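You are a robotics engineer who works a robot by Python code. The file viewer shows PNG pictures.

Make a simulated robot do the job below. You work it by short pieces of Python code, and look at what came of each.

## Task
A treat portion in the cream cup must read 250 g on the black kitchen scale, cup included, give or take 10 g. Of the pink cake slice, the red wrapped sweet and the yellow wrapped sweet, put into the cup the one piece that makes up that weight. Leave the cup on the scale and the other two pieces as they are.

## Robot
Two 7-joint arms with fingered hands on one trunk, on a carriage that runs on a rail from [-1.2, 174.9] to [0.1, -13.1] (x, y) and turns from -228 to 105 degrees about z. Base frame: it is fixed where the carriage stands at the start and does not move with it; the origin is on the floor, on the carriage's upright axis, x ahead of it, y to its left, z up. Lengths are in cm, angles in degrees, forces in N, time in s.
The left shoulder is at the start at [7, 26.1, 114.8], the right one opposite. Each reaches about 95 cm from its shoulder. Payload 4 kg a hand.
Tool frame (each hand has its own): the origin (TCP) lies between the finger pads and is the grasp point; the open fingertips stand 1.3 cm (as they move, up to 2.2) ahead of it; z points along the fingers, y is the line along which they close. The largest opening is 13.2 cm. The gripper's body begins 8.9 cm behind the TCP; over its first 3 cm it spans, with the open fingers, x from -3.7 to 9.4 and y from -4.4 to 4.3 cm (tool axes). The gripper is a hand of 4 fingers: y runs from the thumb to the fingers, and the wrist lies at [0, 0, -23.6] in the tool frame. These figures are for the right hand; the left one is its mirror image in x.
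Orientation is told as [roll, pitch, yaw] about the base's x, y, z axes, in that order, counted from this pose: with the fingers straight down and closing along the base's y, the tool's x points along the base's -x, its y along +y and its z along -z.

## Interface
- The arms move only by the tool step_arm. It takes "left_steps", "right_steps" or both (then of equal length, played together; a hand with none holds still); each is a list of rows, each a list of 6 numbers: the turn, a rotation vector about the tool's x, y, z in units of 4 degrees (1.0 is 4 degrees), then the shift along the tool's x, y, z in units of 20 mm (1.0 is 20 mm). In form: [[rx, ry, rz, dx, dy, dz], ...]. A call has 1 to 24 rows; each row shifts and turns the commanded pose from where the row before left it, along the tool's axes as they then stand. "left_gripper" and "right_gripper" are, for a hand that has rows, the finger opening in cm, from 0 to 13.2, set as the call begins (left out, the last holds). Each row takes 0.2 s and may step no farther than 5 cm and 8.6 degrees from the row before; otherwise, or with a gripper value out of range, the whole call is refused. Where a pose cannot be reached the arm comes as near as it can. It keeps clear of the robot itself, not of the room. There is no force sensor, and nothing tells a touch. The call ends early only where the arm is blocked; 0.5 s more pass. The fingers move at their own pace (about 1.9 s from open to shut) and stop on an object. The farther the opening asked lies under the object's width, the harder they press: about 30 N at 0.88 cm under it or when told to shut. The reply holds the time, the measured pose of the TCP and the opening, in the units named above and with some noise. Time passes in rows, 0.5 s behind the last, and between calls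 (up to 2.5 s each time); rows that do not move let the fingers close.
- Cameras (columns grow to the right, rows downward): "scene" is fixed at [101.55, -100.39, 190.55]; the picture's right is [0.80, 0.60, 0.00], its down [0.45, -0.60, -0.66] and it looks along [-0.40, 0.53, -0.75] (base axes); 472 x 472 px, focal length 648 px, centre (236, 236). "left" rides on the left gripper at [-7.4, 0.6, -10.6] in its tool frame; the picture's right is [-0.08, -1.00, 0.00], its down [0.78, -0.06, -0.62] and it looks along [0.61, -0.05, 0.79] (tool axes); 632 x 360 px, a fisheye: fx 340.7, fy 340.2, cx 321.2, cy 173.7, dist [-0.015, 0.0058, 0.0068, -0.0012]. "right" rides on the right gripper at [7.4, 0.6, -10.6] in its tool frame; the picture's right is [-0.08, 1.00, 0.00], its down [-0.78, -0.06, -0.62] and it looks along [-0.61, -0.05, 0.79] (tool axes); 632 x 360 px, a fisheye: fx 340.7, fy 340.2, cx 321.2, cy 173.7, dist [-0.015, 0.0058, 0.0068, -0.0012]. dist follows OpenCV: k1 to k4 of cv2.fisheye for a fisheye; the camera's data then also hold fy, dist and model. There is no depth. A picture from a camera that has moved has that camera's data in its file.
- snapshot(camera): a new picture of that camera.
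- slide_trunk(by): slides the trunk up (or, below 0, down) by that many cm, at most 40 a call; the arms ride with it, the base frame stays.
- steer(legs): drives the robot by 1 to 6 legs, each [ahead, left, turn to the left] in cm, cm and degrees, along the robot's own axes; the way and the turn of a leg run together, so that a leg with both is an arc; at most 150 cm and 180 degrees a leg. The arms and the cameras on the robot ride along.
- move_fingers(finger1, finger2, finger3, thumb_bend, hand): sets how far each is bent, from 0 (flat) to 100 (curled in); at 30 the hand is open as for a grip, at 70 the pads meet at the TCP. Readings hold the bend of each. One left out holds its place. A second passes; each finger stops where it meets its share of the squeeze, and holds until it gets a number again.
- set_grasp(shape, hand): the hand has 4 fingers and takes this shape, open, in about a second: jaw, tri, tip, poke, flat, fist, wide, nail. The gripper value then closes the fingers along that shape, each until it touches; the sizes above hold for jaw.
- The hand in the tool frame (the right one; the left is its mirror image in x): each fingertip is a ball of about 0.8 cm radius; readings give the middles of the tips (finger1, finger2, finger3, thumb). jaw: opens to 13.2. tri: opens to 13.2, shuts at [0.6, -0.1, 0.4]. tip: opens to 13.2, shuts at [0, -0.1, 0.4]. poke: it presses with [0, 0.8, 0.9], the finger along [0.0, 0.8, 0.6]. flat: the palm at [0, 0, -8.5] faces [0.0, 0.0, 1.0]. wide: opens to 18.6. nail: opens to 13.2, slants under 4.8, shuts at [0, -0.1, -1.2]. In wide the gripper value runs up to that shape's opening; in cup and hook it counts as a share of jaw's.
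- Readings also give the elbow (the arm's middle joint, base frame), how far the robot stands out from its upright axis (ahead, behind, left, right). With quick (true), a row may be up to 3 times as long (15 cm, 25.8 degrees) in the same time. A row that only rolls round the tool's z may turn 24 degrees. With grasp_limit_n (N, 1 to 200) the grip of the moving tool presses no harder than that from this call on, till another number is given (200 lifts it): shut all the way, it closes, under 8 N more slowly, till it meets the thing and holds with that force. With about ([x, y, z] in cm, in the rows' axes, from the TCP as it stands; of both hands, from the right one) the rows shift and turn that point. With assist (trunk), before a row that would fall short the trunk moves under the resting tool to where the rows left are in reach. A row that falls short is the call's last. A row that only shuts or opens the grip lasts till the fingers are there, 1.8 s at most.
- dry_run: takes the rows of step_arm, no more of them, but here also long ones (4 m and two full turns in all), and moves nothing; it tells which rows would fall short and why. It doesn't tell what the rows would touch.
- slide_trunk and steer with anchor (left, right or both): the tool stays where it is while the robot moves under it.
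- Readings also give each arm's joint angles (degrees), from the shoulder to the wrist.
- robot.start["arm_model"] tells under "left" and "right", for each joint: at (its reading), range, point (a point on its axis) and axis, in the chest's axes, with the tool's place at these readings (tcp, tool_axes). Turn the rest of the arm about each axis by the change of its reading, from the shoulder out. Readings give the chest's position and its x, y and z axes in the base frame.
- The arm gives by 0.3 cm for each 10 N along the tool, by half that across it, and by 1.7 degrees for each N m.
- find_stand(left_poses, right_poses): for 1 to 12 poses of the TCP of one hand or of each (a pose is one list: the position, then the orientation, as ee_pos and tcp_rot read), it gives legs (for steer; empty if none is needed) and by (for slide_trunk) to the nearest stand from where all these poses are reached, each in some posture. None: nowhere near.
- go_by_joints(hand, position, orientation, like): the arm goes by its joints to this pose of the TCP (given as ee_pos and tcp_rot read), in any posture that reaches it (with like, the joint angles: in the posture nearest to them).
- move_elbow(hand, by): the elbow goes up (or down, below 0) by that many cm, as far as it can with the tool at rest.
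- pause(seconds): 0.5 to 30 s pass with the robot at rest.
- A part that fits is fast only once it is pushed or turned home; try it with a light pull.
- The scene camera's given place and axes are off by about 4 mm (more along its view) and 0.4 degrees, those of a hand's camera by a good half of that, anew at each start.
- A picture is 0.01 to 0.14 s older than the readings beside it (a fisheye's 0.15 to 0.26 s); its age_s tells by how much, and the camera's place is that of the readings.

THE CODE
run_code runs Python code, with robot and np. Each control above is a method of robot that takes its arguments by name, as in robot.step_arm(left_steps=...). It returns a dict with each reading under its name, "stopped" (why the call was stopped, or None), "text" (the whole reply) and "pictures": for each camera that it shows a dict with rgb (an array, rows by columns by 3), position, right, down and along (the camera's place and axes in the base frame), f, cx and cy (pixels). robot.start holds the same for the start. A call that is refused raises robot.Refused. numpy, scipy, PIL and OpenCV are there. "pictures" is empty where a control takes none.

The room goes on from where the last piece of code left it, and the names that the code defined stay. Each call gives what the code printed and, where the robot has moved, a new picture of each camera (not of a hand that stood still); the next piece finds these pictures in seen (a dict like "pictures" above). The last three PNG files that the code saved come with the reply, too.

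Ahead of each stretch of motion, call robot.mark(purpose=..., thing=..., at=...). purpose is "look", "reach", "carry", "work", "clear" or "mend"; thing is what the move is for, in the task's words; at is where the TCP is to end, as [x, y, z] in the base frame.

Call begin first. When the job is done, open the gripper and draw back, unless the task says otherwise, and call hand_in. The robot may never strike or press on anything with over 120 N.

Request:
begin()

```text
The code runs in /workdir/runs/start0.
time: 0.0
left_ee_pos: [55.93, -1.05, 120.13]
left_tcp_rot: [-0.1, 0.0, 0.0]
left_gripper_width: 13.16
left_shape: jaw
left_bend: [30.0, 30.0, 30.0, 30.0]
left_fingertips: [[-2.34, 7.41, 0.46], [-0.07, 7.41, 0.45], [2.28, 7.36, 0.5], [0.0, -7.57, 0.45]]
left_joint angles: [116.0, 4.1, -85.0, 53.4, -72.3, 110.4, -36.4]
left_elbow: [40.24, 25.63, 131.49]
right_ee_pos: [33.5, -44.64, 115.54]
right_tcp_rot: [0.0, 0.1, 0.0]
right_gripper_width: 13.19
right_shape: jaw
right_bend: [30.0, 30.0, 30.0, 30.0]
right_fingertips: [[2.3, 7.39, 0.45], [0.05, 7.45, 0.5], [-2.24, 7.32, 0.55], [0.02, -7.5, 0.4]]
right_joint angles: [18.9, 117.6, 1.2, 111.2, -57.4, 99.2, 109.5]
right_elbow: [4.52, -59.13, 132.22]
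trunk travel left (down, up): [-62.5, 31.5]
robot x, y, heading: [-0.15, -0.12, 0.1]
stands out: [66.4, 21.9, 196.0, 67.0]
chest position: [0.0, 0.0, 114.72]
chest axes: [[1.0, 0.0, 0.0], [0.0, 1.0, 0.0], [0.0, 0.0, 1.0]]
at 0 s; pictures: scene, right, left
```

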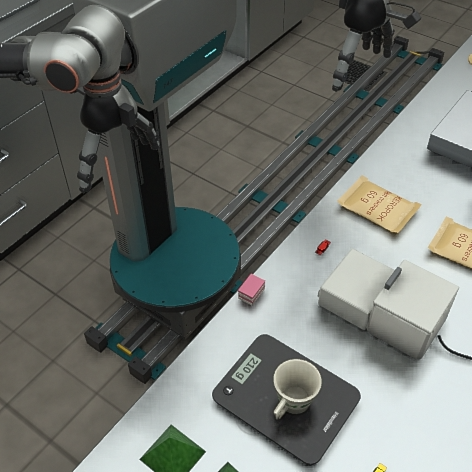

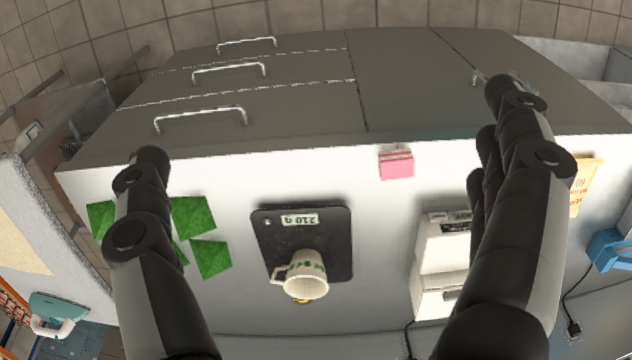

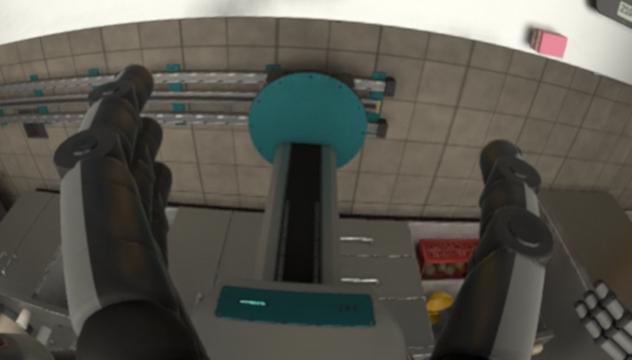

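```python
from PIL import Image
import json
S=robot.start
print(S.keys())
for k,p in S['pictures'].items():
    print(k,{a:(b if a!='rgb' else b.shape) for a,b in p.items()})
    im=Image.fromarray(p['rgb']); im.resize((im.width*3,im.height*3),Image.LANCZOS).save(f'{k}0.png')
print(S['arm_model'])
print([a for a in dir(robot) if not a.startswith('_')])
```

```text
dict_keys(['stopped', 'text', 'time', 'left_ee_pos', 'left_tcp_rot', 'left_gripper_width', 'left_shape', 'left_bend', 'left_fingertips', 'left_joint angles', 'left_elbow', 'right_ee_pos', 'right_tcp_rot', 'right_gripper_width', 'right_shape', 'right_bend', 'right_fingertips', 'right_joint angles', 'right_elbow', 'trunk travel left (down, up)', 'robot x, y, heading', 'stands out', 'chest position', 'chest axes', 'pictures', 'arm_model'])
scene {'position': array([ 101.55, -100.39,  190.55]), 'right': array([0.7992, 0.6011, 0.    ]), 'down': array([ 0.4497, -0.5979, -0.6636]), 'along': array([-0.3989,  0.5303, -0.7481]), 'f': 648.4, 'cx': 236.0, 'cy': 236.0, 'age_s': 0.078, 'rgb': (472, 472, 3)}
right {'position': array([ 26.06, -44.02, 126.08]), 'right': array([ 7.890e-02,  9.969e-01, -1.000e-04]), 'down': array([ 0.7851, -0.062 ,  0.6163]), 'along': array([ 0.6144, -0.0487, -0.7875]), 'f': 340.7, 'cx': 321.2, 'cy': 173.7, 'fy': 340.2, 'dist': array([-0.015 ,  0.0058,  0.0068, -0.0012]), 'model': 'fisheye', 'age_s': 0.252, 'rgb': (360, 632, 3)}
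left {'position': array([ 63.13,  -0.47, 130.87]), 'right': array([ 7.77e-02, -9.97e-01,  9.00e-04]), 'down': array([-0.7842, -0.0605,  0.6175]), 'along': array([-0.6156, -0.0487, -0.7866]), 'f': 340.7, 'cx': 321.2, 'cy': 173.7, 'fy': 340.2, 'dist': array([-0.015 ,  0.0058,  0.0068, -0.0012]), 'model': 'fisheye', 'age_s': 0.203, 'rgb': (360, 632, 3)}
{'left': {'at': [115.99, 4.11, -85.02, 53.37, -72.27, 110.41, -36.38], 'range': [[-66.0, 170.0], [-23.0, 147.0], [-147.0, 147.0], [2.0, 144.0], [-164.0, 164.0], [-115.0, 115.0], [-172.0, 172.0]], 'point': [[7.0, 18.79, 0.0], [7.0, 26.1, 0.0], [17.02, 26.9, 4.89], [40.49, 25.66, 16.63], [48.57, 19.72, 21.21], [55.85, -1.07, 29.04], [55.85, -1.07, 23.54]], 'axis': [[0.0, -1.0, 0.0], [-0.4382, 0.0, 0.8989], [-0.8966, -0.0717, -0.4371], [0.4421, -0.0866, -0.8927], [-0.556, 0.7546, -0.3486], [0.8051, 0.5932, 0.0], [0.0001, 0.0, 1.0]], 'slides': [False, False, False, False, False, False, False], 'tcp': [55.85, -1.07, 5.41], 'tool_axes': [[-1.0, -0.0001, 0.0001], [-0.0001, 1.0, 0.0], [-0.0001, 0.0, -1.0]]}, 'right': {'at': [18.92, 117.6, 1.24, 111.2, -57.36, 99.23, 109.55], 'range': [[-66.0, 170.0], [-23.0, 147.0], [-147.0, 147.0], [2.0, 144.0], [-164.0, 164.0], [-115.0, 115.0], [-172.0, 172.0]], 'point': [[7.0, -18.8, 0.0], [7.0, -26.11, 0.0], [5.32, -36.01, 4.9], [4.35, -59.09, 17.4], [14.81, -58.18, 20.77], [33.54, -44.67, 24.38], [33.55, -44.67, 18.88]], 'axis': [[0.0, -1.0, 0.0], [-0.9459, 0.0, -0.3243], [-0.1503, -0.8862, 0.4383], [-0.3078, 0.4632, 0.8311], [0.9303, 0.3298, 0.1607], [-0.3341, 0.9425, -0.0001], [0.0003, 0.0, -1.0]], 'slides': [False, False, False, False, False, False, False], 'tcp': [33.55, -44.67, 0.74], 'tool_axes': [[-1.0, 0.0004, -0.0003], [0.0004, 1.0, 0.0], [0.0003, 0.0, -1.0]]}}
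['Refused', 'start']
at 0 s; pictures: scene0.png, right0.png, left0.png
```

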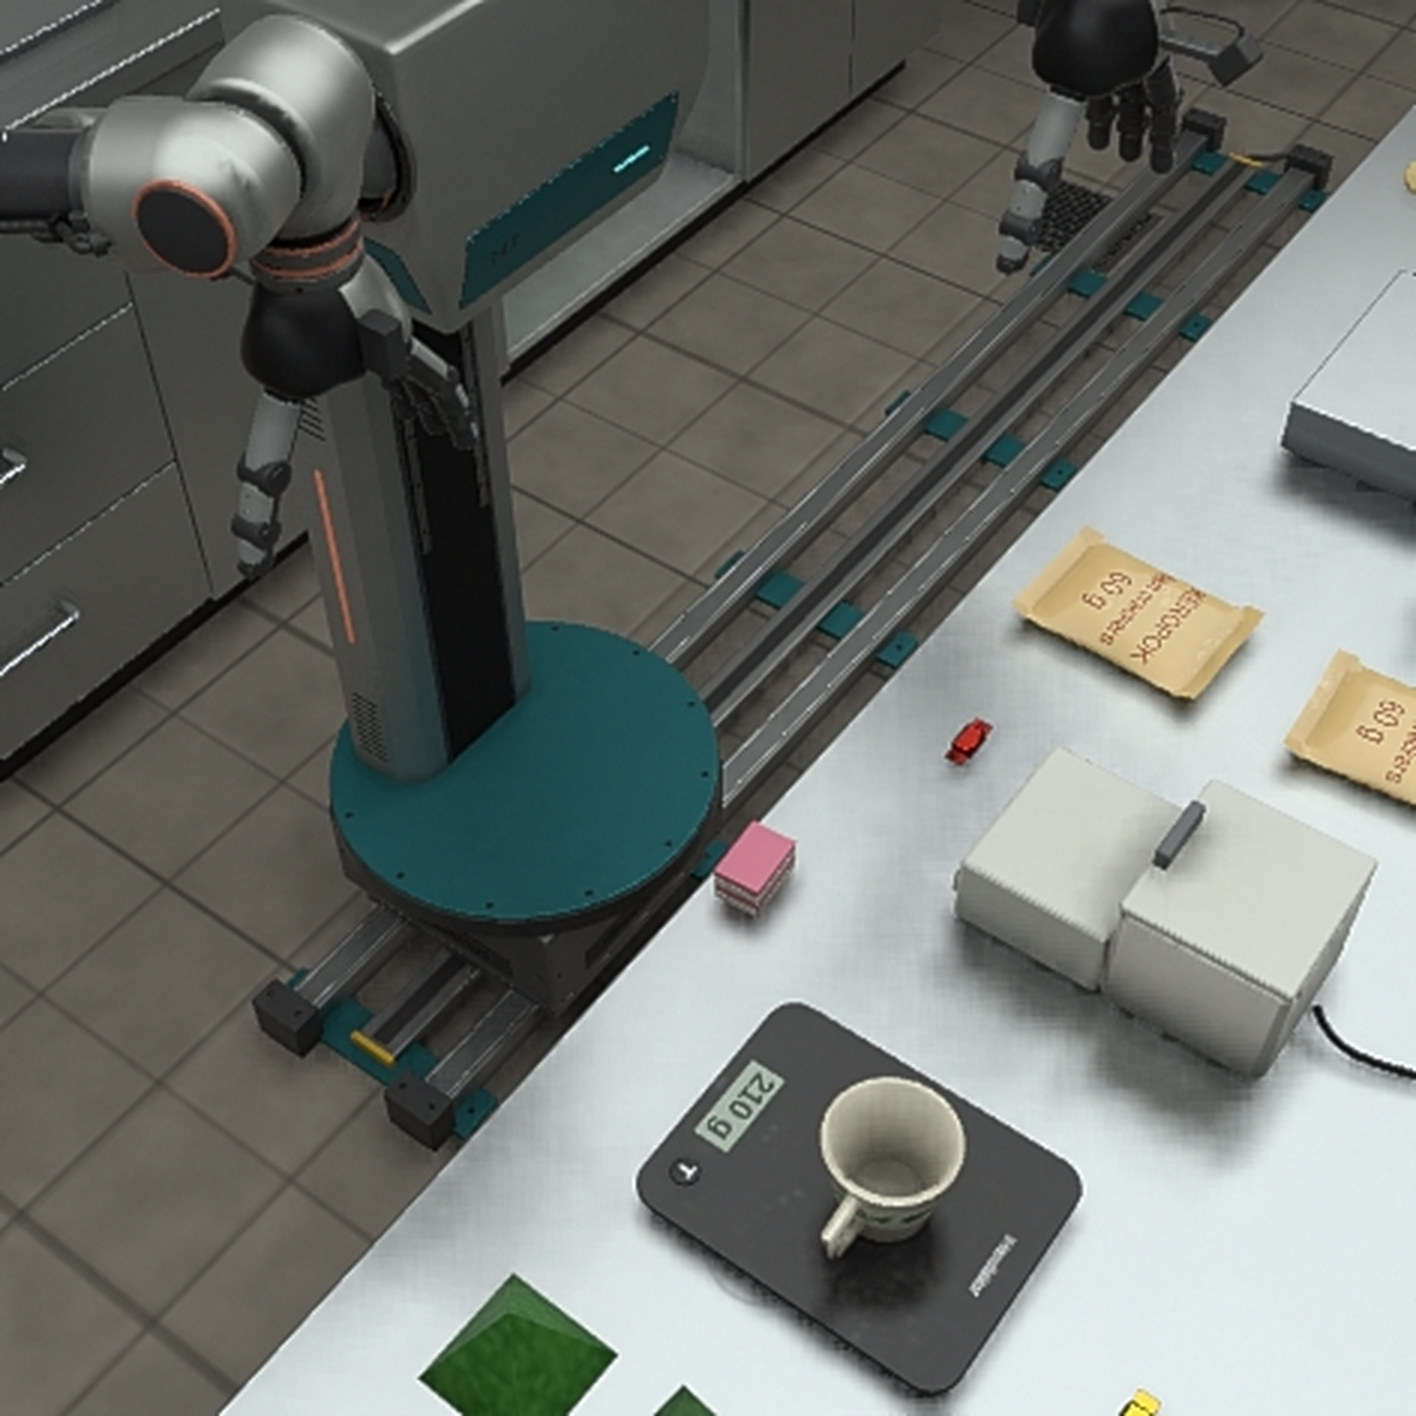

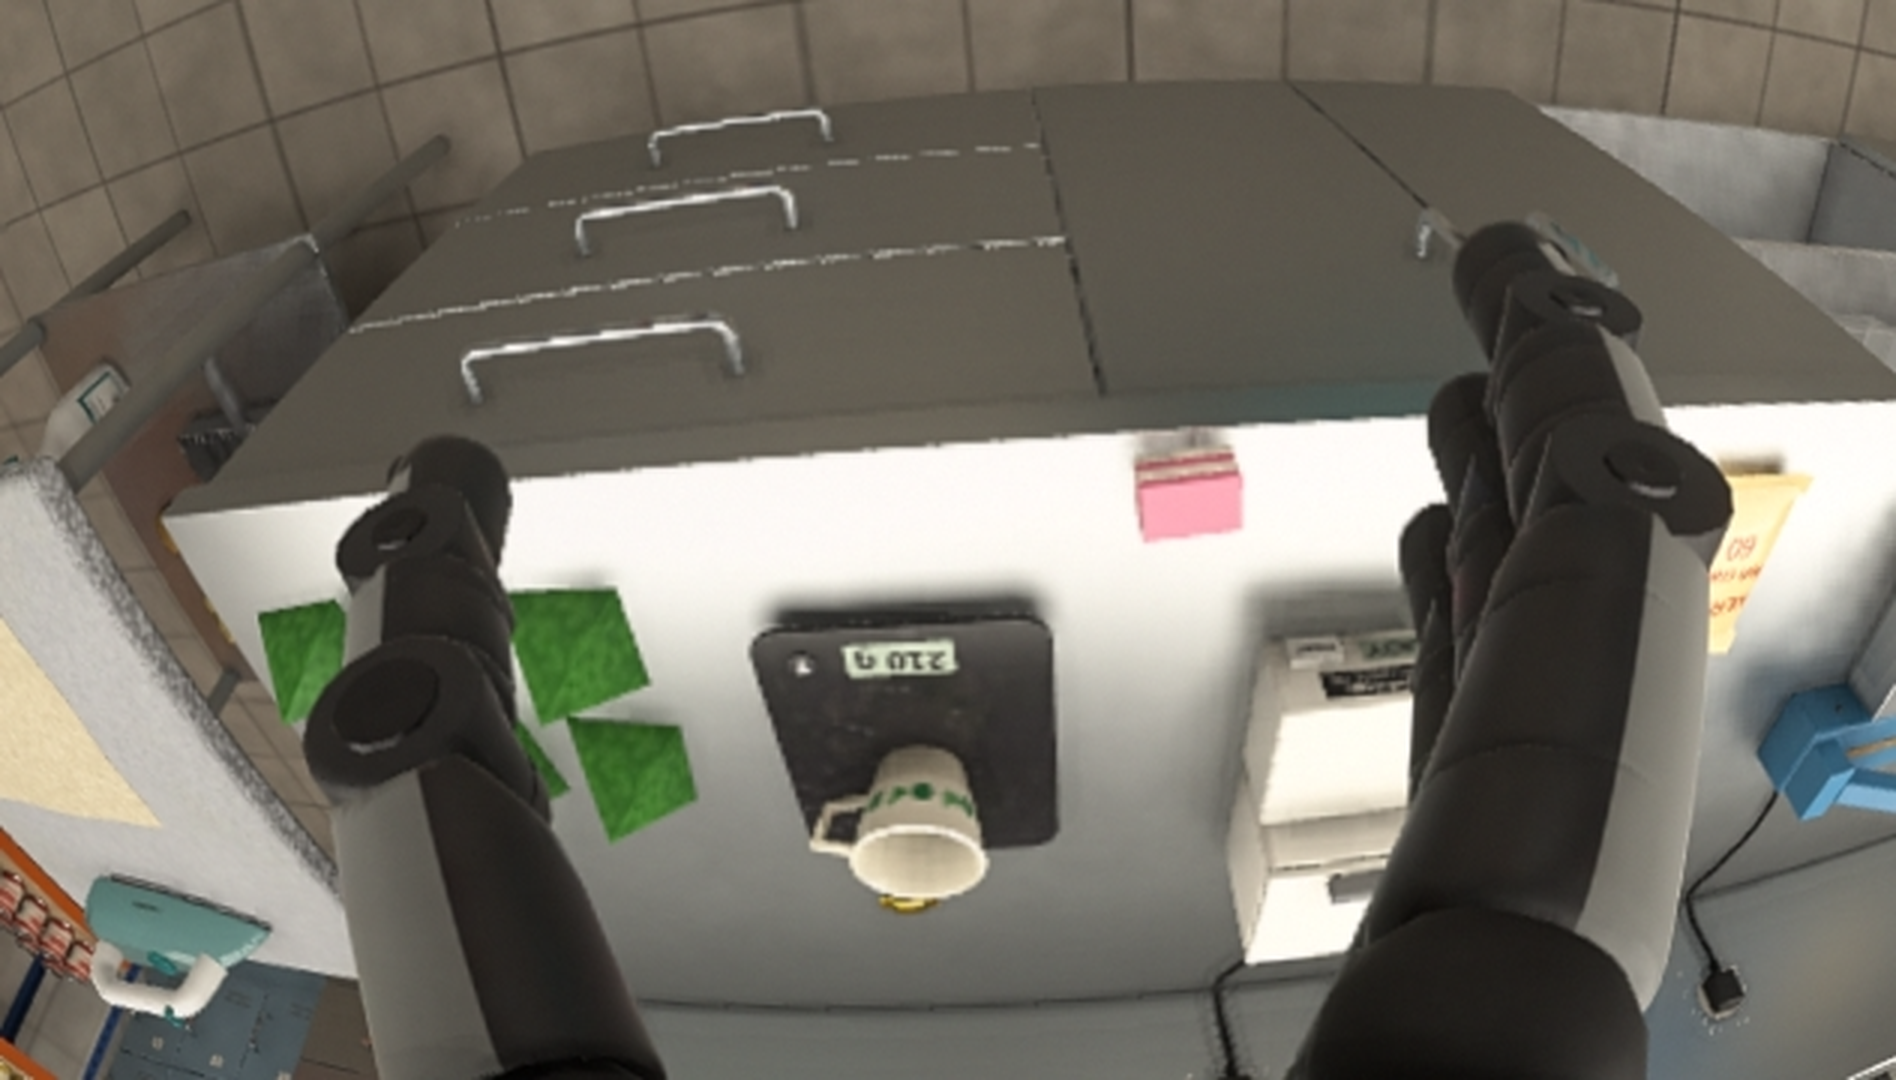

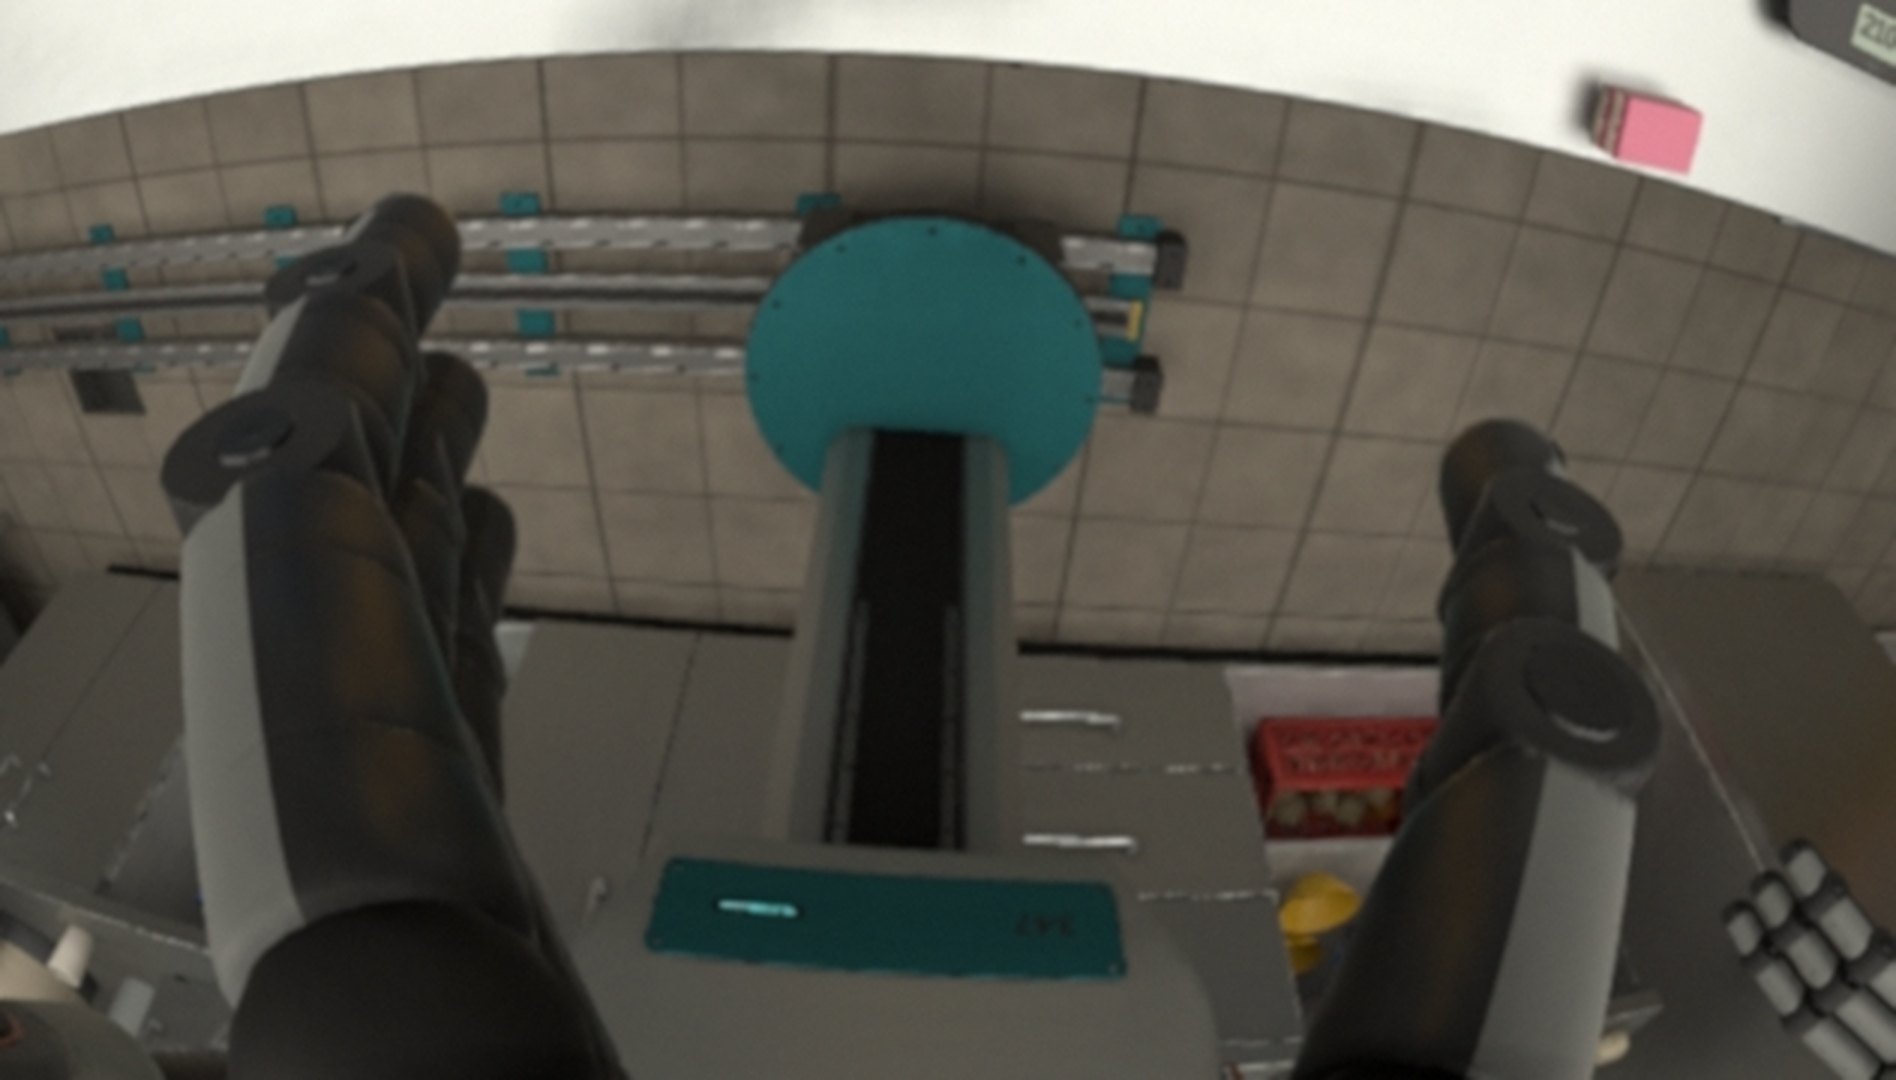

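```python
import cv2
from scipy.spatial.transform import Rotation as Rot
from scipy.optimize import least_squares
np.set_printoptions(precision=2,suppress=True)
def ray(p,u,v):
    if p.get('model')=='fisheye':
        x=(u-p['cx'])/p['f']; y=(v-p['cy'])/p['fy']; td=np.hypot(x,y); th=td; k=p['dist']
        for i in range(20):
            th=td/(1+k[0]*th**2+k[1]*th**4+k[2]*th**6+k[3]*th**8)
        s=np.sin(th)/max(td,1e-9); d=np.array([x*s,y*s,np.cos(th)])
    else:
        d=np.array([(u-p['cx'])/p['f'],(v-p['cy'])/p['f'],1.])
    w=d[0]*np.array(p['right'])+d[1]*np.array(p['down'])+d[2]*np.array(p['along'])
    return np.array(p['position'],float),w/np.linalg.norm(w)
def proj(p,P):
    q=np.array(P,float)-np.array(p['position']); x,y,z=q@p['right'],q@p['down'],q@p['along']
    if p.get('model')=='fisheye':
        r=np.hypot(x,y); th=np.arctan2(r,z); k=p['dist']; td=th*(1+k[0]*th**2+k[1]*th**4+k[2]*th**6+k[3]*th**8)
        return np.array([p['cx']+p['f']*td*x/r,p['cy']+p['fy']*td*y/r])
    return np.array([p['cx']+p['f']*x/z,p['cy']+p['f']*y/z])
def onz(p,u,v,z):
    o,d=ray(p,u,v); return o+d*(z-o[2])/d[2]
def tri(obs):
    A=np.zeros((3,3));b=np.zeros(3)
    for p,u,v in obs:
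        o,d=ray(p,u,v);M=np.eye(3)-np.outer(d,d);A+=M;b+=M@o
    X=np.linalg.solve(A,b)
    return X,[np.round(proj(p,X)-[u,v],1) for p,u,v in obs]
def crop(p,u0,v0,u1,v1,s,name,pts=None):
    im=cv2.resize(p['rgb'][v0:v1,u0:u1],None,fx=s,fy=s,interpolation=cv2.INTER_CUBIC)
    im=np.ascontiguousarray(im)
    for u in range((u0+9)//10*10,u1,10):
        x=int((u-u0+.5)*s); cv2.line(im,(x,0),(x,8),(255,0,0),1); cv2.putText(im,str(u),(x-12,20),0,0.4,(255,0,0),1)
    for v in range((v0+9)//10*10,v1,10):
        y=int((v-v0+.5)*s); cv2.line(im,(0,y),(8,y),(255,0,0),1); cv2.putText(im,str(v),(10,y+4),0,0.4,(255,0,0),1)
    if pts is not None:
        for P in pts:
            u,v=proj(p,P); cv2.circle(im,(int((u-u0+.5)*s),int((v-v0+.5)*s)),2,(0,0,255),-1)
    if name: Image.fromarray(im).save(name)
    return im
def avg(cam,n=6):
    ps=[robot.snapshot(camera=cam)['pictures'][cam] for i in range(n)]
    p=dict(ps[-1]); p['rgb']=np.mean([q['rgb'] for q in ps],0).astype(np.uint8)
    for k in ['position','right','down','along']: p[k]=np.mean([q[k] for q in ps],0)
    return p
P0={c:avg(c,4) for c in ['scene','right','left']}
a=crop(P0['scene'],225,260,280,315,12,None); b=crop(P0['right'],368,135,423,190,12,None); c=crop(P0['left'],520,15,575,70,12,None)
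Image.fromarray(np.hstack([a,b,c])).save('cake.png')
a=crop(P0['scene'],205,325,370,472,6,'cupS.png'); b=crop(P0['right'],240,190,370,315,8,'cupR.png')
```

```text
at 0 s; pictures: cake.png, cupS.png, cupR.png
```

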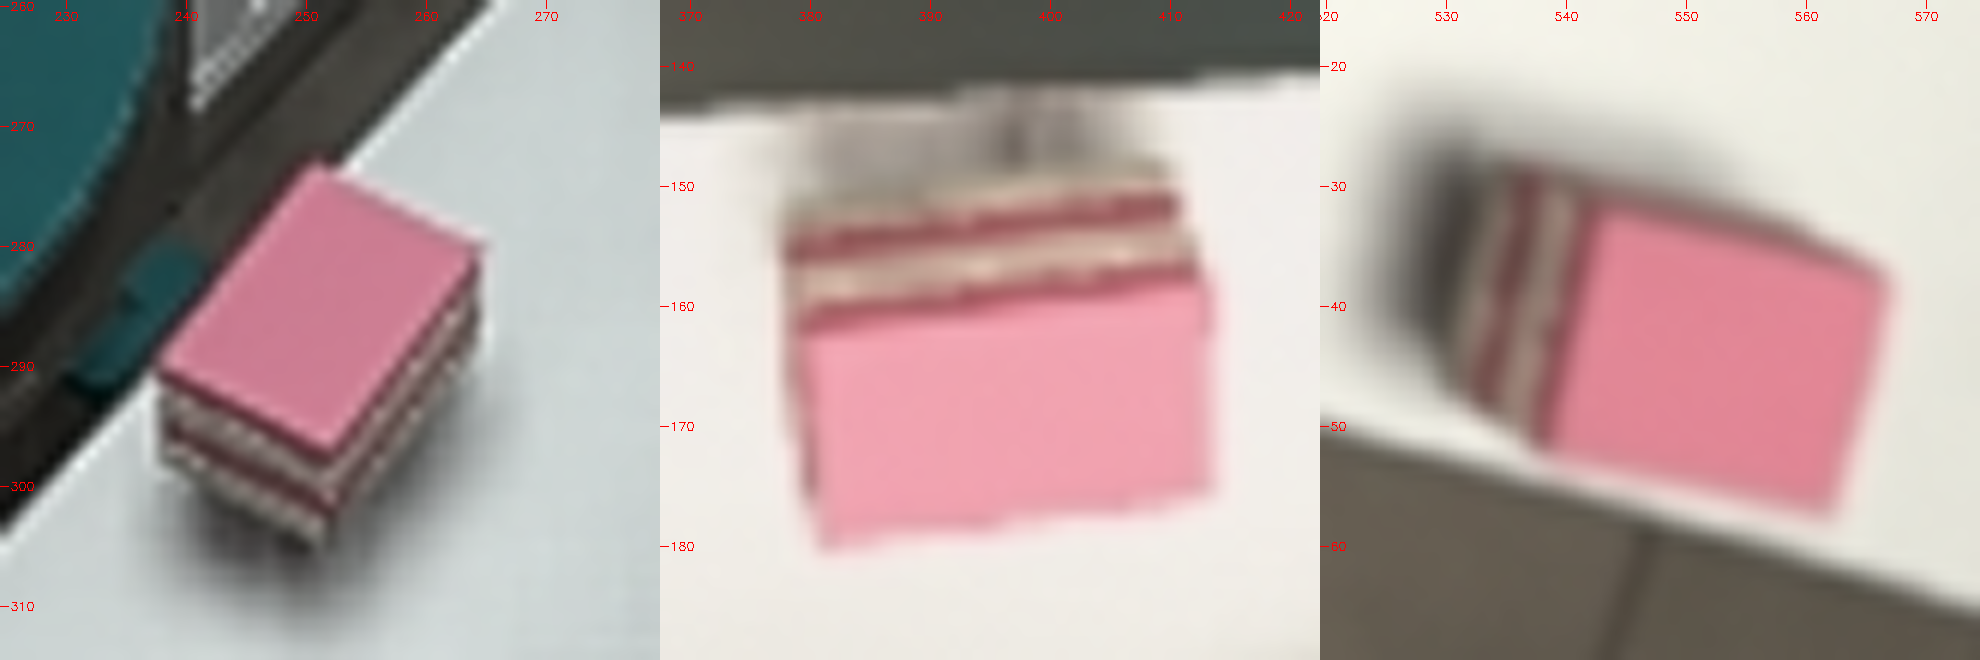

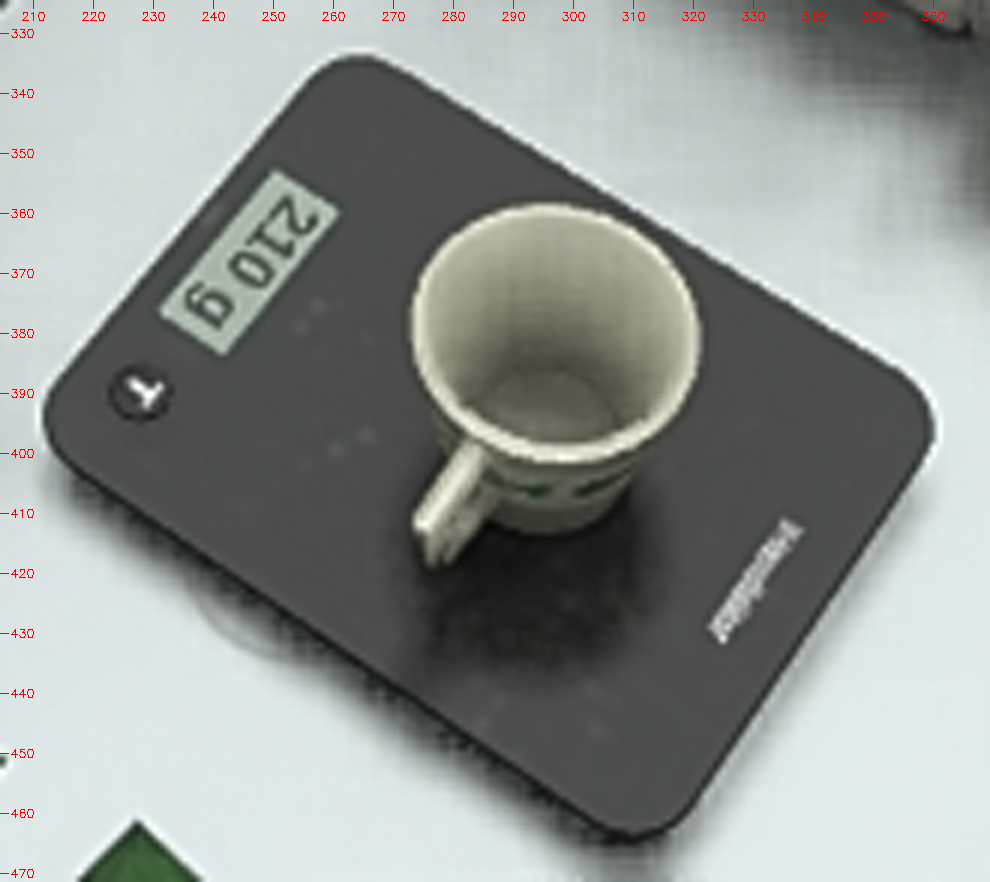

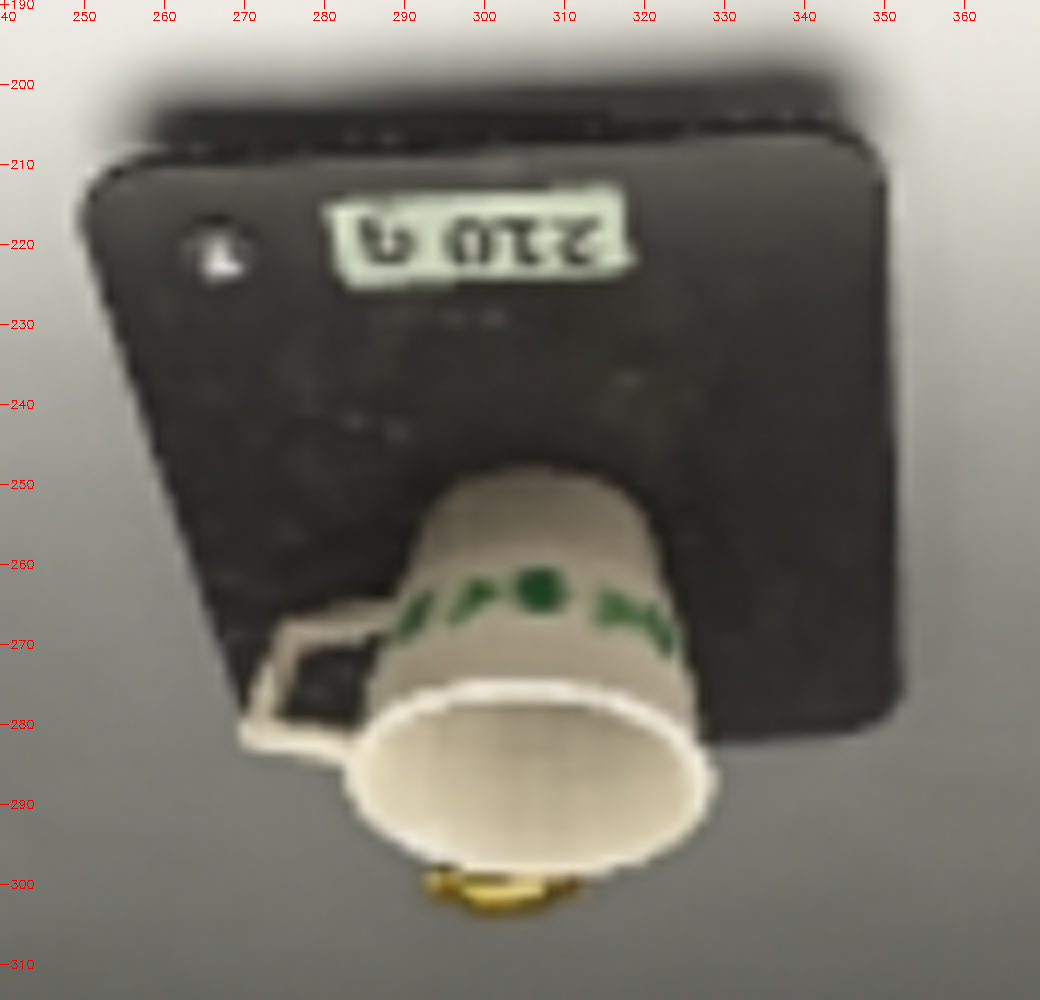

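```python
s,r,l=P0['scene'],P0['right'],P0['left']
cor={'A-+':[(s,250.6,273),(r,413.3,157.8),(l,538.7,52.4)],'B++':[(s,264.9,279.9),(r,413.75,175.5),(l,543.1,31.6)],
'C+-':[(s,252.25,297.2),(r,380.8,180.5),(l,567.2,37.4)],'D--':[(s,237.4,289.9),(r,379.3,162.4),(l,562.4,57.8)],
'Dbot':[(s,237.8,297.8),(r,377.5,151.6)]}
C={}
for k,o in cor.items():
    X,e=tri(o); C[k]=X; print(k,X,e, 'pairs',[tri([o[i],o[j]])[0] for i in range(len(o)) for j in range(i)])
for a,b in [('A-+','B++'),('B++','C+-'),('C+-','D--'),('D--','A-+')]:
    d=C[b]-C[a]; print(a,b,np.linalg.norm(d),np.degrees(np.arctan2(d[1],d[0])))
# display corners
for o in [[(s,250.2,352.7),(r,317,212.5)],[(s,261.2,359.7),(r,318.7,223)],[(s,241.5,384),(r,282.7,225.6)],[(s,230.8,376.5),(r,280,214.8)],[(s,228,390),(r,266.5,221)]]:
    print(tri(o))
# rim
rs=[(273.2,378),(296,358.2),(321.2,381),(298,401.9),(280,364.2),(314.5,365),(314,396),(280,394.5)]
rr=[(282.7,286),(305,274.3),(329,286.7),(307,299),(290,277.3),(321,278),(322,296),(290,295)]
def res(x):
    return [np.hypot(*(onz(p,u,v,x[2])[:2]-x[:2]))-x[3] for p,L in [(s,rs),(r,rr)] for u,v in L]
f=least_squares(res,[70,-50,98,4]);print(f.x,f.fun)
```

```text
A-+ [ 54.64 -33.35  87.38] [array([-0.8, -1.1]), array([-1.9,  1.4]), array([-1.7, -1. ])] pairs [array([ 54.71, -33.04,  86.89]), array([ 54.77, -33.56,  87.5 ]), array([ 54.45, -33.29,  87.65])]
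B++ [ 57.95 -33.01  87.34] [array([-0.7, -1.1]), array([-2.1,  1.4]), array([-1.9, -1. ])] pairs [array([ 58.03, -32.69,  86.85]), array([ 58.09, -33.25,  87.47]), array([ 57.75, -32.94,  87.64])]
C+- [ 58.41 -37.99  87.36] [array([-0.8, -1.3]), array([-1.9,  1. ]), array([-1.5, -1.6])] pairs [array([ 58.55, -37.74,  86.89]), array([ 58.5 , -38.22,  87.44]), array([ 58.16, -37.88,  87.71])]
D-- [ 55.01 -38.32  87.4 ] [array([-0.8, -1.4]), array([-2.,  1.]), array([-1.4, -1.6])] pairs [array([ 55.15, -38.07,  86.9 ]), array([ 55.1 , -38.54,  87.47]), array([ 54.78, -38.2 ,  87.77])]
Dbot [ 55.17 -37.96  84.14] [array([ 0.5, -0.4]), array([-0.7, -0.3])] pairs [array([ 55.17, -37.96,  84.14])]
A-+ B++ 3.3337305808731235 5.796397568228592
B++ C+- 5.003939226399056 -84.77133859804812
C+- D-- 3.4157158488784876 -174.53683558005233
D-- A-+ 4.98556217910312 94.28473576403984
(array([ 65.35, -47.85,  86.02]), [array([ 0.1, -0.1]), array([-0.1, -0. ])])
(array([ 67.86, -47.8 ,  86.02]), [array([ 0.2, -0.2]), array([-0.3, -0.1])])
(array([ 67.97, -54.02,  86.12]), [array([ 0.3, -0.2]), array([-0.3, -0.1])])
(array([ 65.46, -54.01,  86.03]), [array([-0.1,  0.1]), array([0.1, 0.1])])
(array([ 66.72, -56.53,  86.14]), [array([-0.3,  0.1]), array([0.3, 0.1])])
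[ 77.13 -50.79  92.98   4.08] [-0.03 -0.   -0.07  0.05 -0.06  0.08 -0.08  0.04  0.02  0.05  0.02  0.01
 -0.   -0.03  0.04 -0.02]
at 0 s; pictures: none, as the robot has not moved
```

```python
R0=np.diag([-1.,1,-1])
def Rm(rpy): return Rot.from_euler('xyz',rpy,degrees=True).as_matrix()@R0
for yaw in [95.4,-84.6]:
    for ycup in [yaw, yaw-30, yaw+30]:
        r_=robot.find_stand(right_poses=[[56.5,-35.6,97,0,0,yaw],[56.5,-35.6,87,0,0,yaw],[77.1,-50.8,102,0,0,ycup],[77.1,-50.8,94,0,0,ycup]])
        print(yaw,ycup,r_['text'])
# appliance corners
for nm,o in {'front -y top':[(s,319.5,288.5),(r,425,220)],'rear -y top':[(s,428,333),(r,415,321)]}.items(): print(nm,tri(o))
print('red',onz(s,323,247,84.8),'yellow',tri([(s,379.5,470),(r,302.5,300)]))
print('red ends',onz(s,318,253,84.8),onz(s,328.5,241,84.8))
def ring(c,rad,z,n=48): return [[c[0]+rad*np.cos(t),c[1]+rad*np.sin(t),z] for t in np.linspace(0,2*np.pi,n,endpoint=False)]
cc=[77.13,-50.79]
pts=ring(cc,3.65,92.98)+ring(cc,2.8,86.05)+ring(cc,2.35,86.6)
a=crop(s,265,350,330,425,12,None,pts); b=crop(r,265,235,340,310,12,None,pts)
Image.fromarray(np.hstack([a,b])).save('cupfit.png')
```

```text
95.4 95.4 legs: [[0.09, -12.8, 0.0], [0.0, 0.0, 30.0]]
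by: 0.0
95.4 65.4 legs: [[0.09, -12.8, 0.0], [0.0, 0.0, 30.0]]
by: 0.0
95.4 125.4 legs: [[0.09, -12.8, 0.0], [0.0, 0.0, 30.0]]
by: 0.0
-84.6 -84.6 legs: [[0.09, -12.8, 0.0], [0.0, 0.0, 30.0]]
by: 0.0
-84.6 -114.6 legs: [[0.09, -12.8, 0.0], [0.0, 0.0, 30.0]]
by: 0.0
-84.6 -54.599999999999994 legs: [[0.09, -12.8, 0.0], [0.0, 0.0, 30.0]]
by: 0.0
front -y top (array([ 68.1 , -29.08,  87.28]), [array([-2. ,  2.3]), array([3.1, 1.6])])
rear -y top (array([ 90.78, -29.88,  94.41]), [array([ 0.8, -1.1]), array([-1. , -0.5])])
red [ 61.99 -16.72  84.8 ] yellow (array([ 94.99, -53.3 ,  85.29]), [array([-2.8,  2.3]), array([2.3, 1.2])])
red ends [ 62.04 -18.8   84.8 ] [ 62.04 -14.54  84.8 ]
at 0 s; pictures: scene, cupfit.png
```

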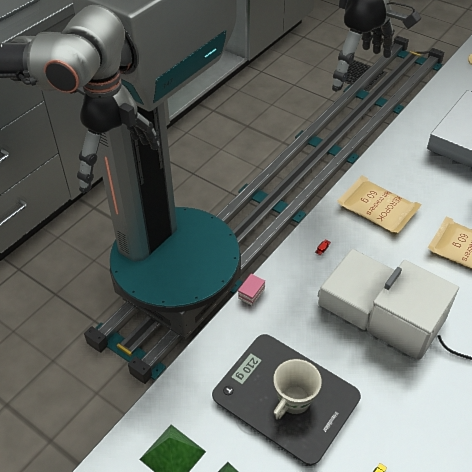

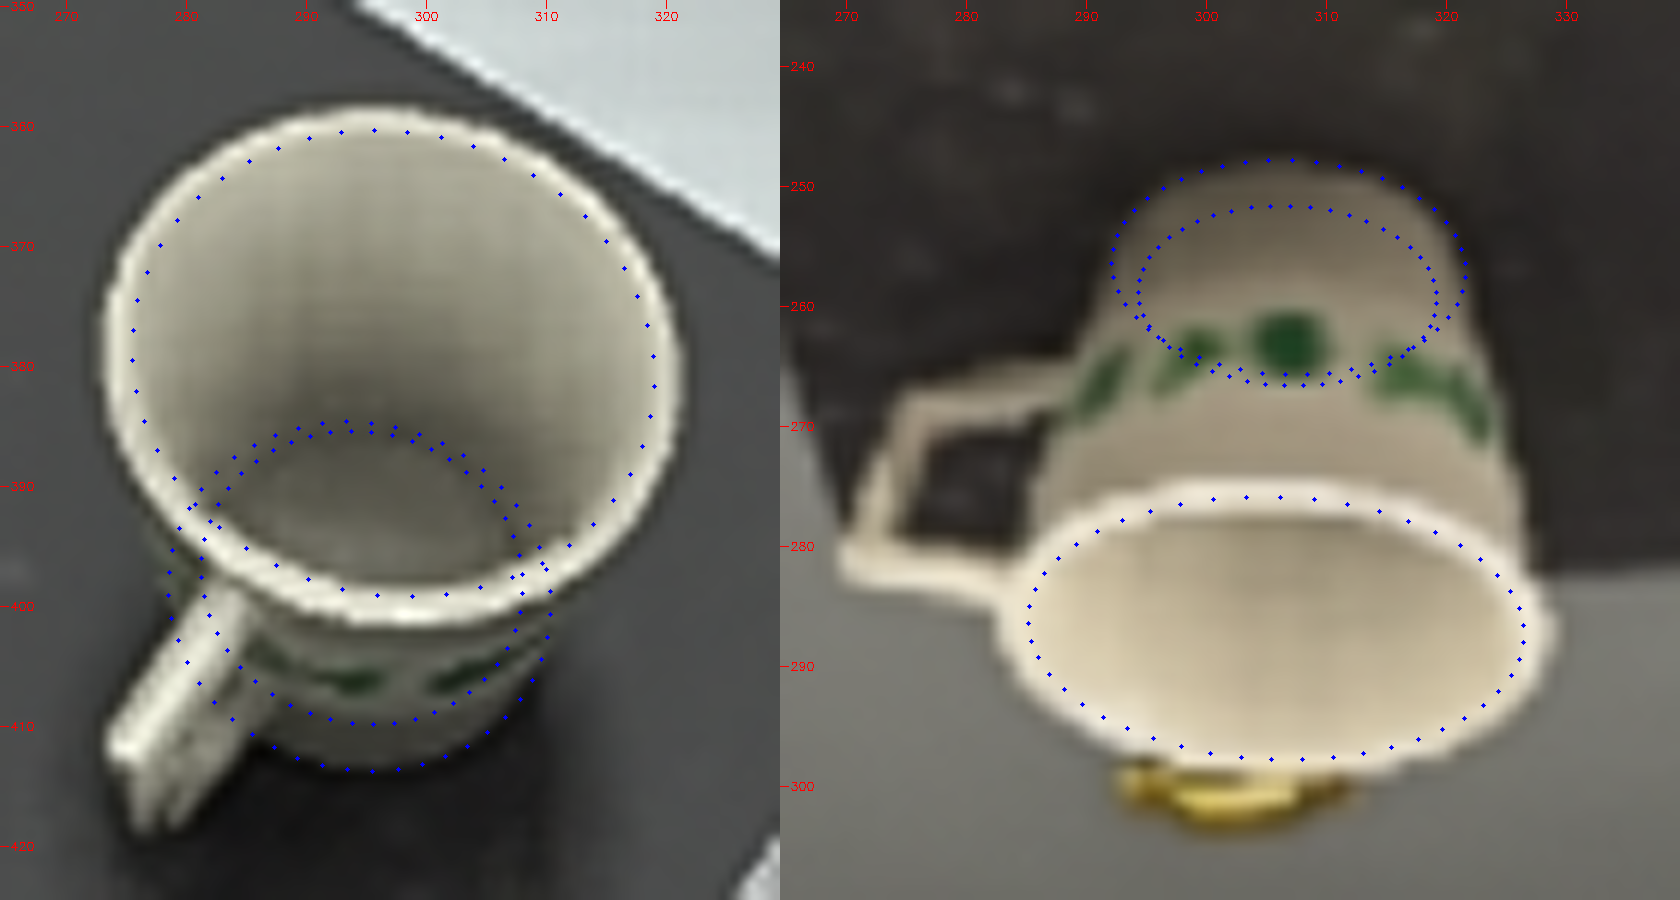

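```python
robot.mark(purpose='reach',thing='pink cake slice',at=[51.3,-33,115.5])
r_=robot.steer(legs=[[-2.8,-10.8,30]])
print(r_['text'])
r_=robot.set_grasp(shape='tip',hand='right')
print(r_['text'])
last=r_
```

```text
time: 1.8
left_ee_pos: [48.75, 16.16, 120.16]
left_tcp_rot: [-0.1, 0.1, 30.3]
left_gripper_width: 13.16
left_shape: jaw
left_bend: [30.0, 30.0, 30.0, 30.0]
left_fingertips: [[-2.34, 7.41, 0.46], [-0.07, 7.41, 0.45], [2.28, 7.36, 0.5], [0.0, -7.57, 0.45]]
left_joint angles: [116.0, 4.2, -85.0, 53.4, -72.3, 110.4, -36.4]
left_elbow: [21.69, 31.41, 131.5]
right_ee_pos: [51.62, -32.62, 115.47]
right_tcp_rot: [-0.1, 0.1, 30.4]
right_gripper_width: 13.19
right_shape: jaw
right_bend: [30.0, 30.0, 30.0, 30.0]
right_fingertips: [[2.3, 7.39, 0.45], [0.05, 7.45, 0.5], [-2.24, 7.32, 0.55], [0.02, -7.5, 0.4]]
right_joint angles: [18.8, 117.7, 1.3, 111.2, -57.3, 99.2, 109.5]
right_elbow: [33.42, -59.89, 132.26]
trunk travel left (down, up): [-62.5, 31.5]
robot x, y, heading: [0.24, -10.95, 30.2]
stands out: [114.1, 22.0, 185.4, 67.0]
chest position: [0.19, -11.17, 114.81]
chest axes: [[0.8627, 0.5058, -0.0001], [-0.5058, 0.8627, 0.0], [0.0001, 0.0001, 1.0]]
time: 2.7
left_ee_pos: [48.76, 16.14, 120.17]
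left_tcp_rot: [0.0, 0.1, 30.3]
left_gripper_width: 13.16
left_shape: jaw
left_bend: [30.0, 30.0, 30.0, 30.0]
left_fingertips: [[-2.34, 7.41, 0.46], [-0.07, 7.41, 0.45], [2.28, 7.36, 0.5], [0.0, -7.57, 0.45]]
left_joint angles: [116.0, 4.1, -85.0, 53.4, -72.3, 110.4, -36.4]
left_elbow: [21.69, 31.41, 131.5]
right_ee_pos: [51.61, -32.63, 115.48]
right_tcp_rot: [-0.1, 0.0, 30.3]
right_gripper_width: 13.2
right_shape: tip
right_bend: [5.0, 30.0, 5.0, 24.0]
right_fingertips: [[2.3, 9.85, -0.97], [0.05, 7.45, 0.5], [-2.31, 9.88, -1.02], [-0.04, -7.54, 0.22]]
right_joint angles: [18.9, 117.6, 1.2, 111.2, -57.4, 99.2, 109.5]
right_elbow: [33.42, -59.89, 132.26]
trunk travel left (down, up): [-62.5, 31.5]
robot x, y, heading: [0.24, -10.94, 30.2]
stands out: [114.0, 22.0, 185.4, 67.0]
chest position: [0.18, -11.17, 114.81]
chest axes: [[0.8628, 0.5055, 0.0], [-0.5055, 0.8628, 0.0], [0.0, 0.0, 1.0]]
at 3 s; pictures: scene, right, left
```

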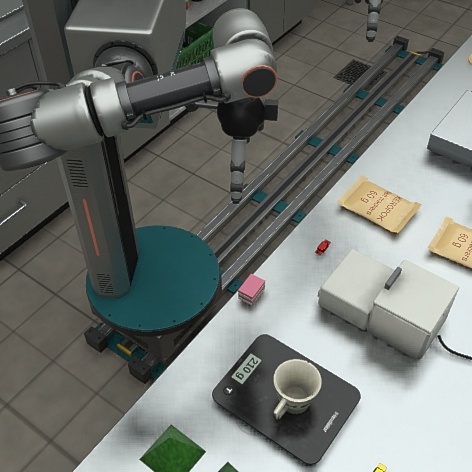

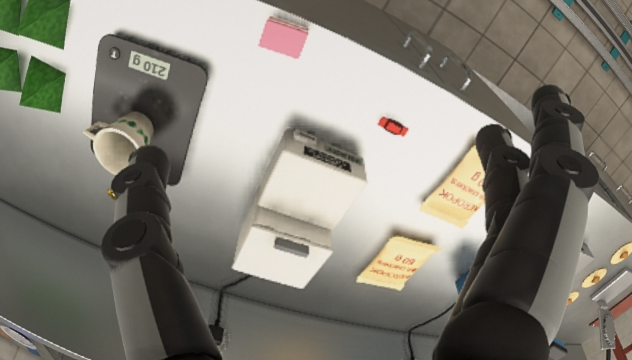

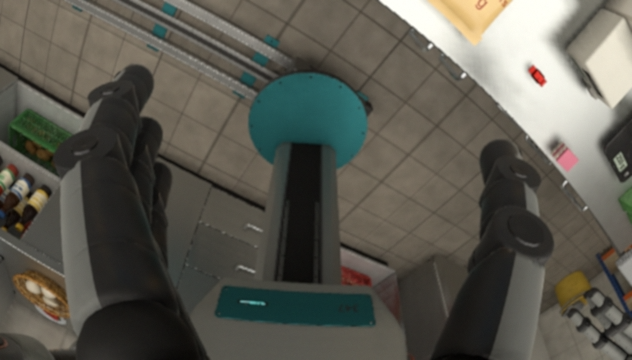

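```python
P1=avg('right',4)
def rows_path(p0,Ra,pts):
    rows=[];p=np.array(p0,float);R=Ra
    for q,Q in pts:
        q=np.array(q,float)
        rv=Rot.from_matrix(R.T@Q).as_rotvec(degrees=True); d=R.T@(q-p)
        rows.append([float(x) for x in list(rv/4)+list(d/2)]); p=q;R=Q
    return rows
def ease(t): return t*t*(3-2*t)
def line(p0,rpy0,p1,rpy1,n,e=ease):
    p0,p1,rpy0,rpy1=[np.array(x,float) for x in (p0,p1,rpy0,rpy1)]
    return [(p0+(p1-p0)*e(i/n),Rm(rpy0+(rpy1-rpy0)*e(i/n))) for i in range(1,n+1)]
p0=last['right_ee_pos'];o0=last['right_tcp_rot']
pts=[([56.5,-35.6,94],Rm([0,0,95.4])),([56.5,-35.6,87],Rm([0,0,95.4])),([56.5,-35.6,100],Rm([0,0,95.4])),([77.1,-50.8,100],Rm([0,0,95.4])),([77.1,-50.8,93],Rm([0,0,95.4]))]
print(robot.dry_run(right_steps=rows_path(p0,Rm(o0),pts))['text'])
crop(P1,250,5,320,65,14,'cake1.png',[C[k] for k in C])
crop(P1,365,105,420,145,14,'red1.png');
```

```text
every row is in reach
right fingertips at the last pose, as now bent (base frame): [[67.4, -54.0, 94.0], [69.7, -51.5, 92.5], [67.0, -49.5, 94.0], [84.6, -50.1, 92.6]]
at 3 s; pictures: scene, cake1.png, red1.png
```

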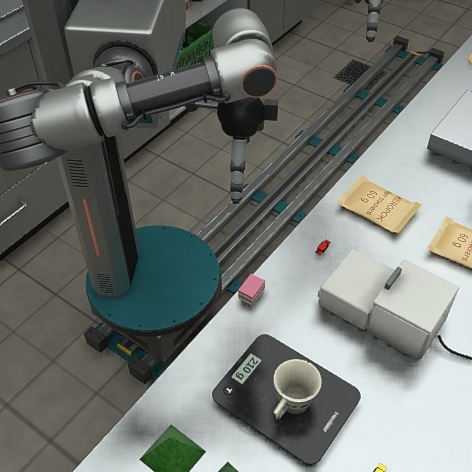

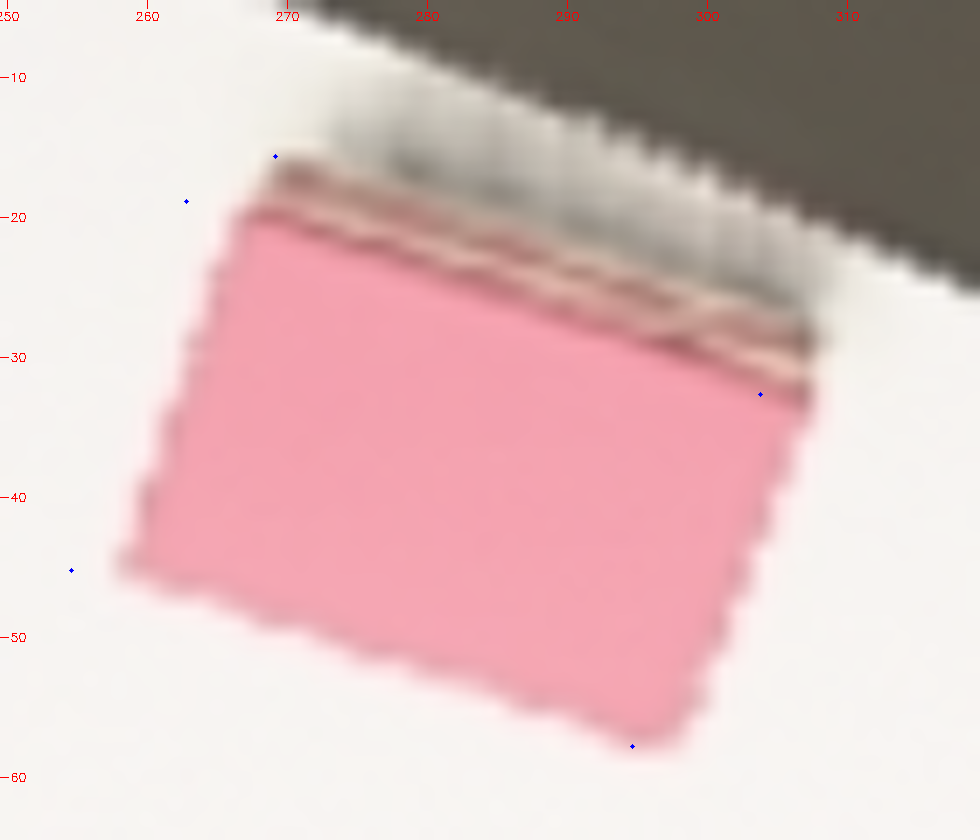

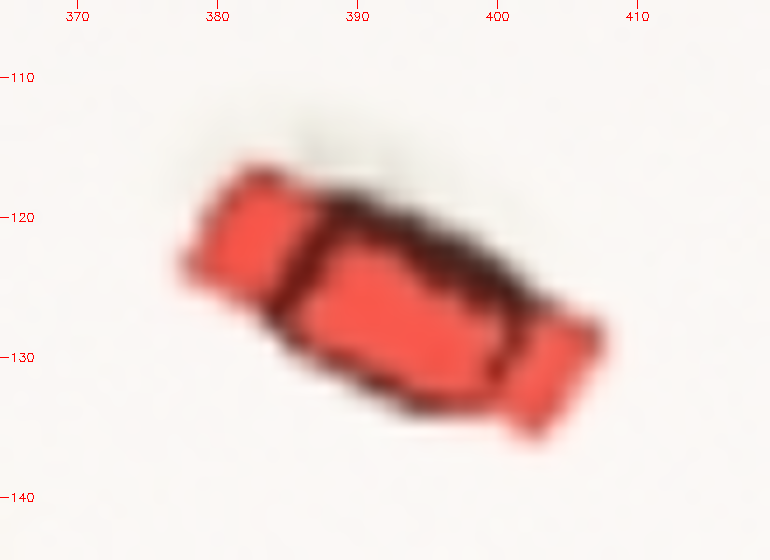

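```python
def show(r_):
    for k in ['time','stopped','right_ee_pos','right_tcp_rot','right_gripper_width','right_bend','right_fingertips','right_joint angles','right_elbow','chest position']: print(k,r_[k])
tgt=[56.6,-35.35,92.5];ot=[0,0,95.4]
robot.mark(purpose='reach',thing='pink cake slice',at=tgt)
rows=rows_path(p0,Rm(o0),line(p0,o0,tgt,ot,12))
print(np.abs(rows).max(0))
last=robot.step_arm(right_steps=rows,right_gripper=5.5); show(last)
cmd=(np.array(tgt),np.array(ot))
P2=avg('right',4); S2=avg('scene',3)
Image.fromarray(P2['rgb']).resize((1896,1080),Image.LANCZOS).save('r2.png')
crop(S2,190,150,330,320,6,'s2.png');
```

```text
[0.   0.   2.02 0.1  0.35 1.42]
time 5.6
stopped None
right_ee_pos [56.63, -35.45, 92.6]
right_tcp_rot [0.1, 0.1, 95.5]
right_gripper_width 5.53
right_bend [1.0, 54.0, 1.0, 53.0]
right_fingertips [[2.27, 10.21, -1.24], [-0.12, 3.48, 0.49], [-2.32, 10.16, -1.21], [0.03, -3.82, 0.4]]
right_joint angles [29.7, 101.2, -35.2, 114.9, -83.2, 81.7, 43.2]
right_elbow [37.45, -62.16, 120.8]
chest position [0.18, -11.17, 114.81]
at 6 s; pictures: scene, right, r2.png, s2.png
```

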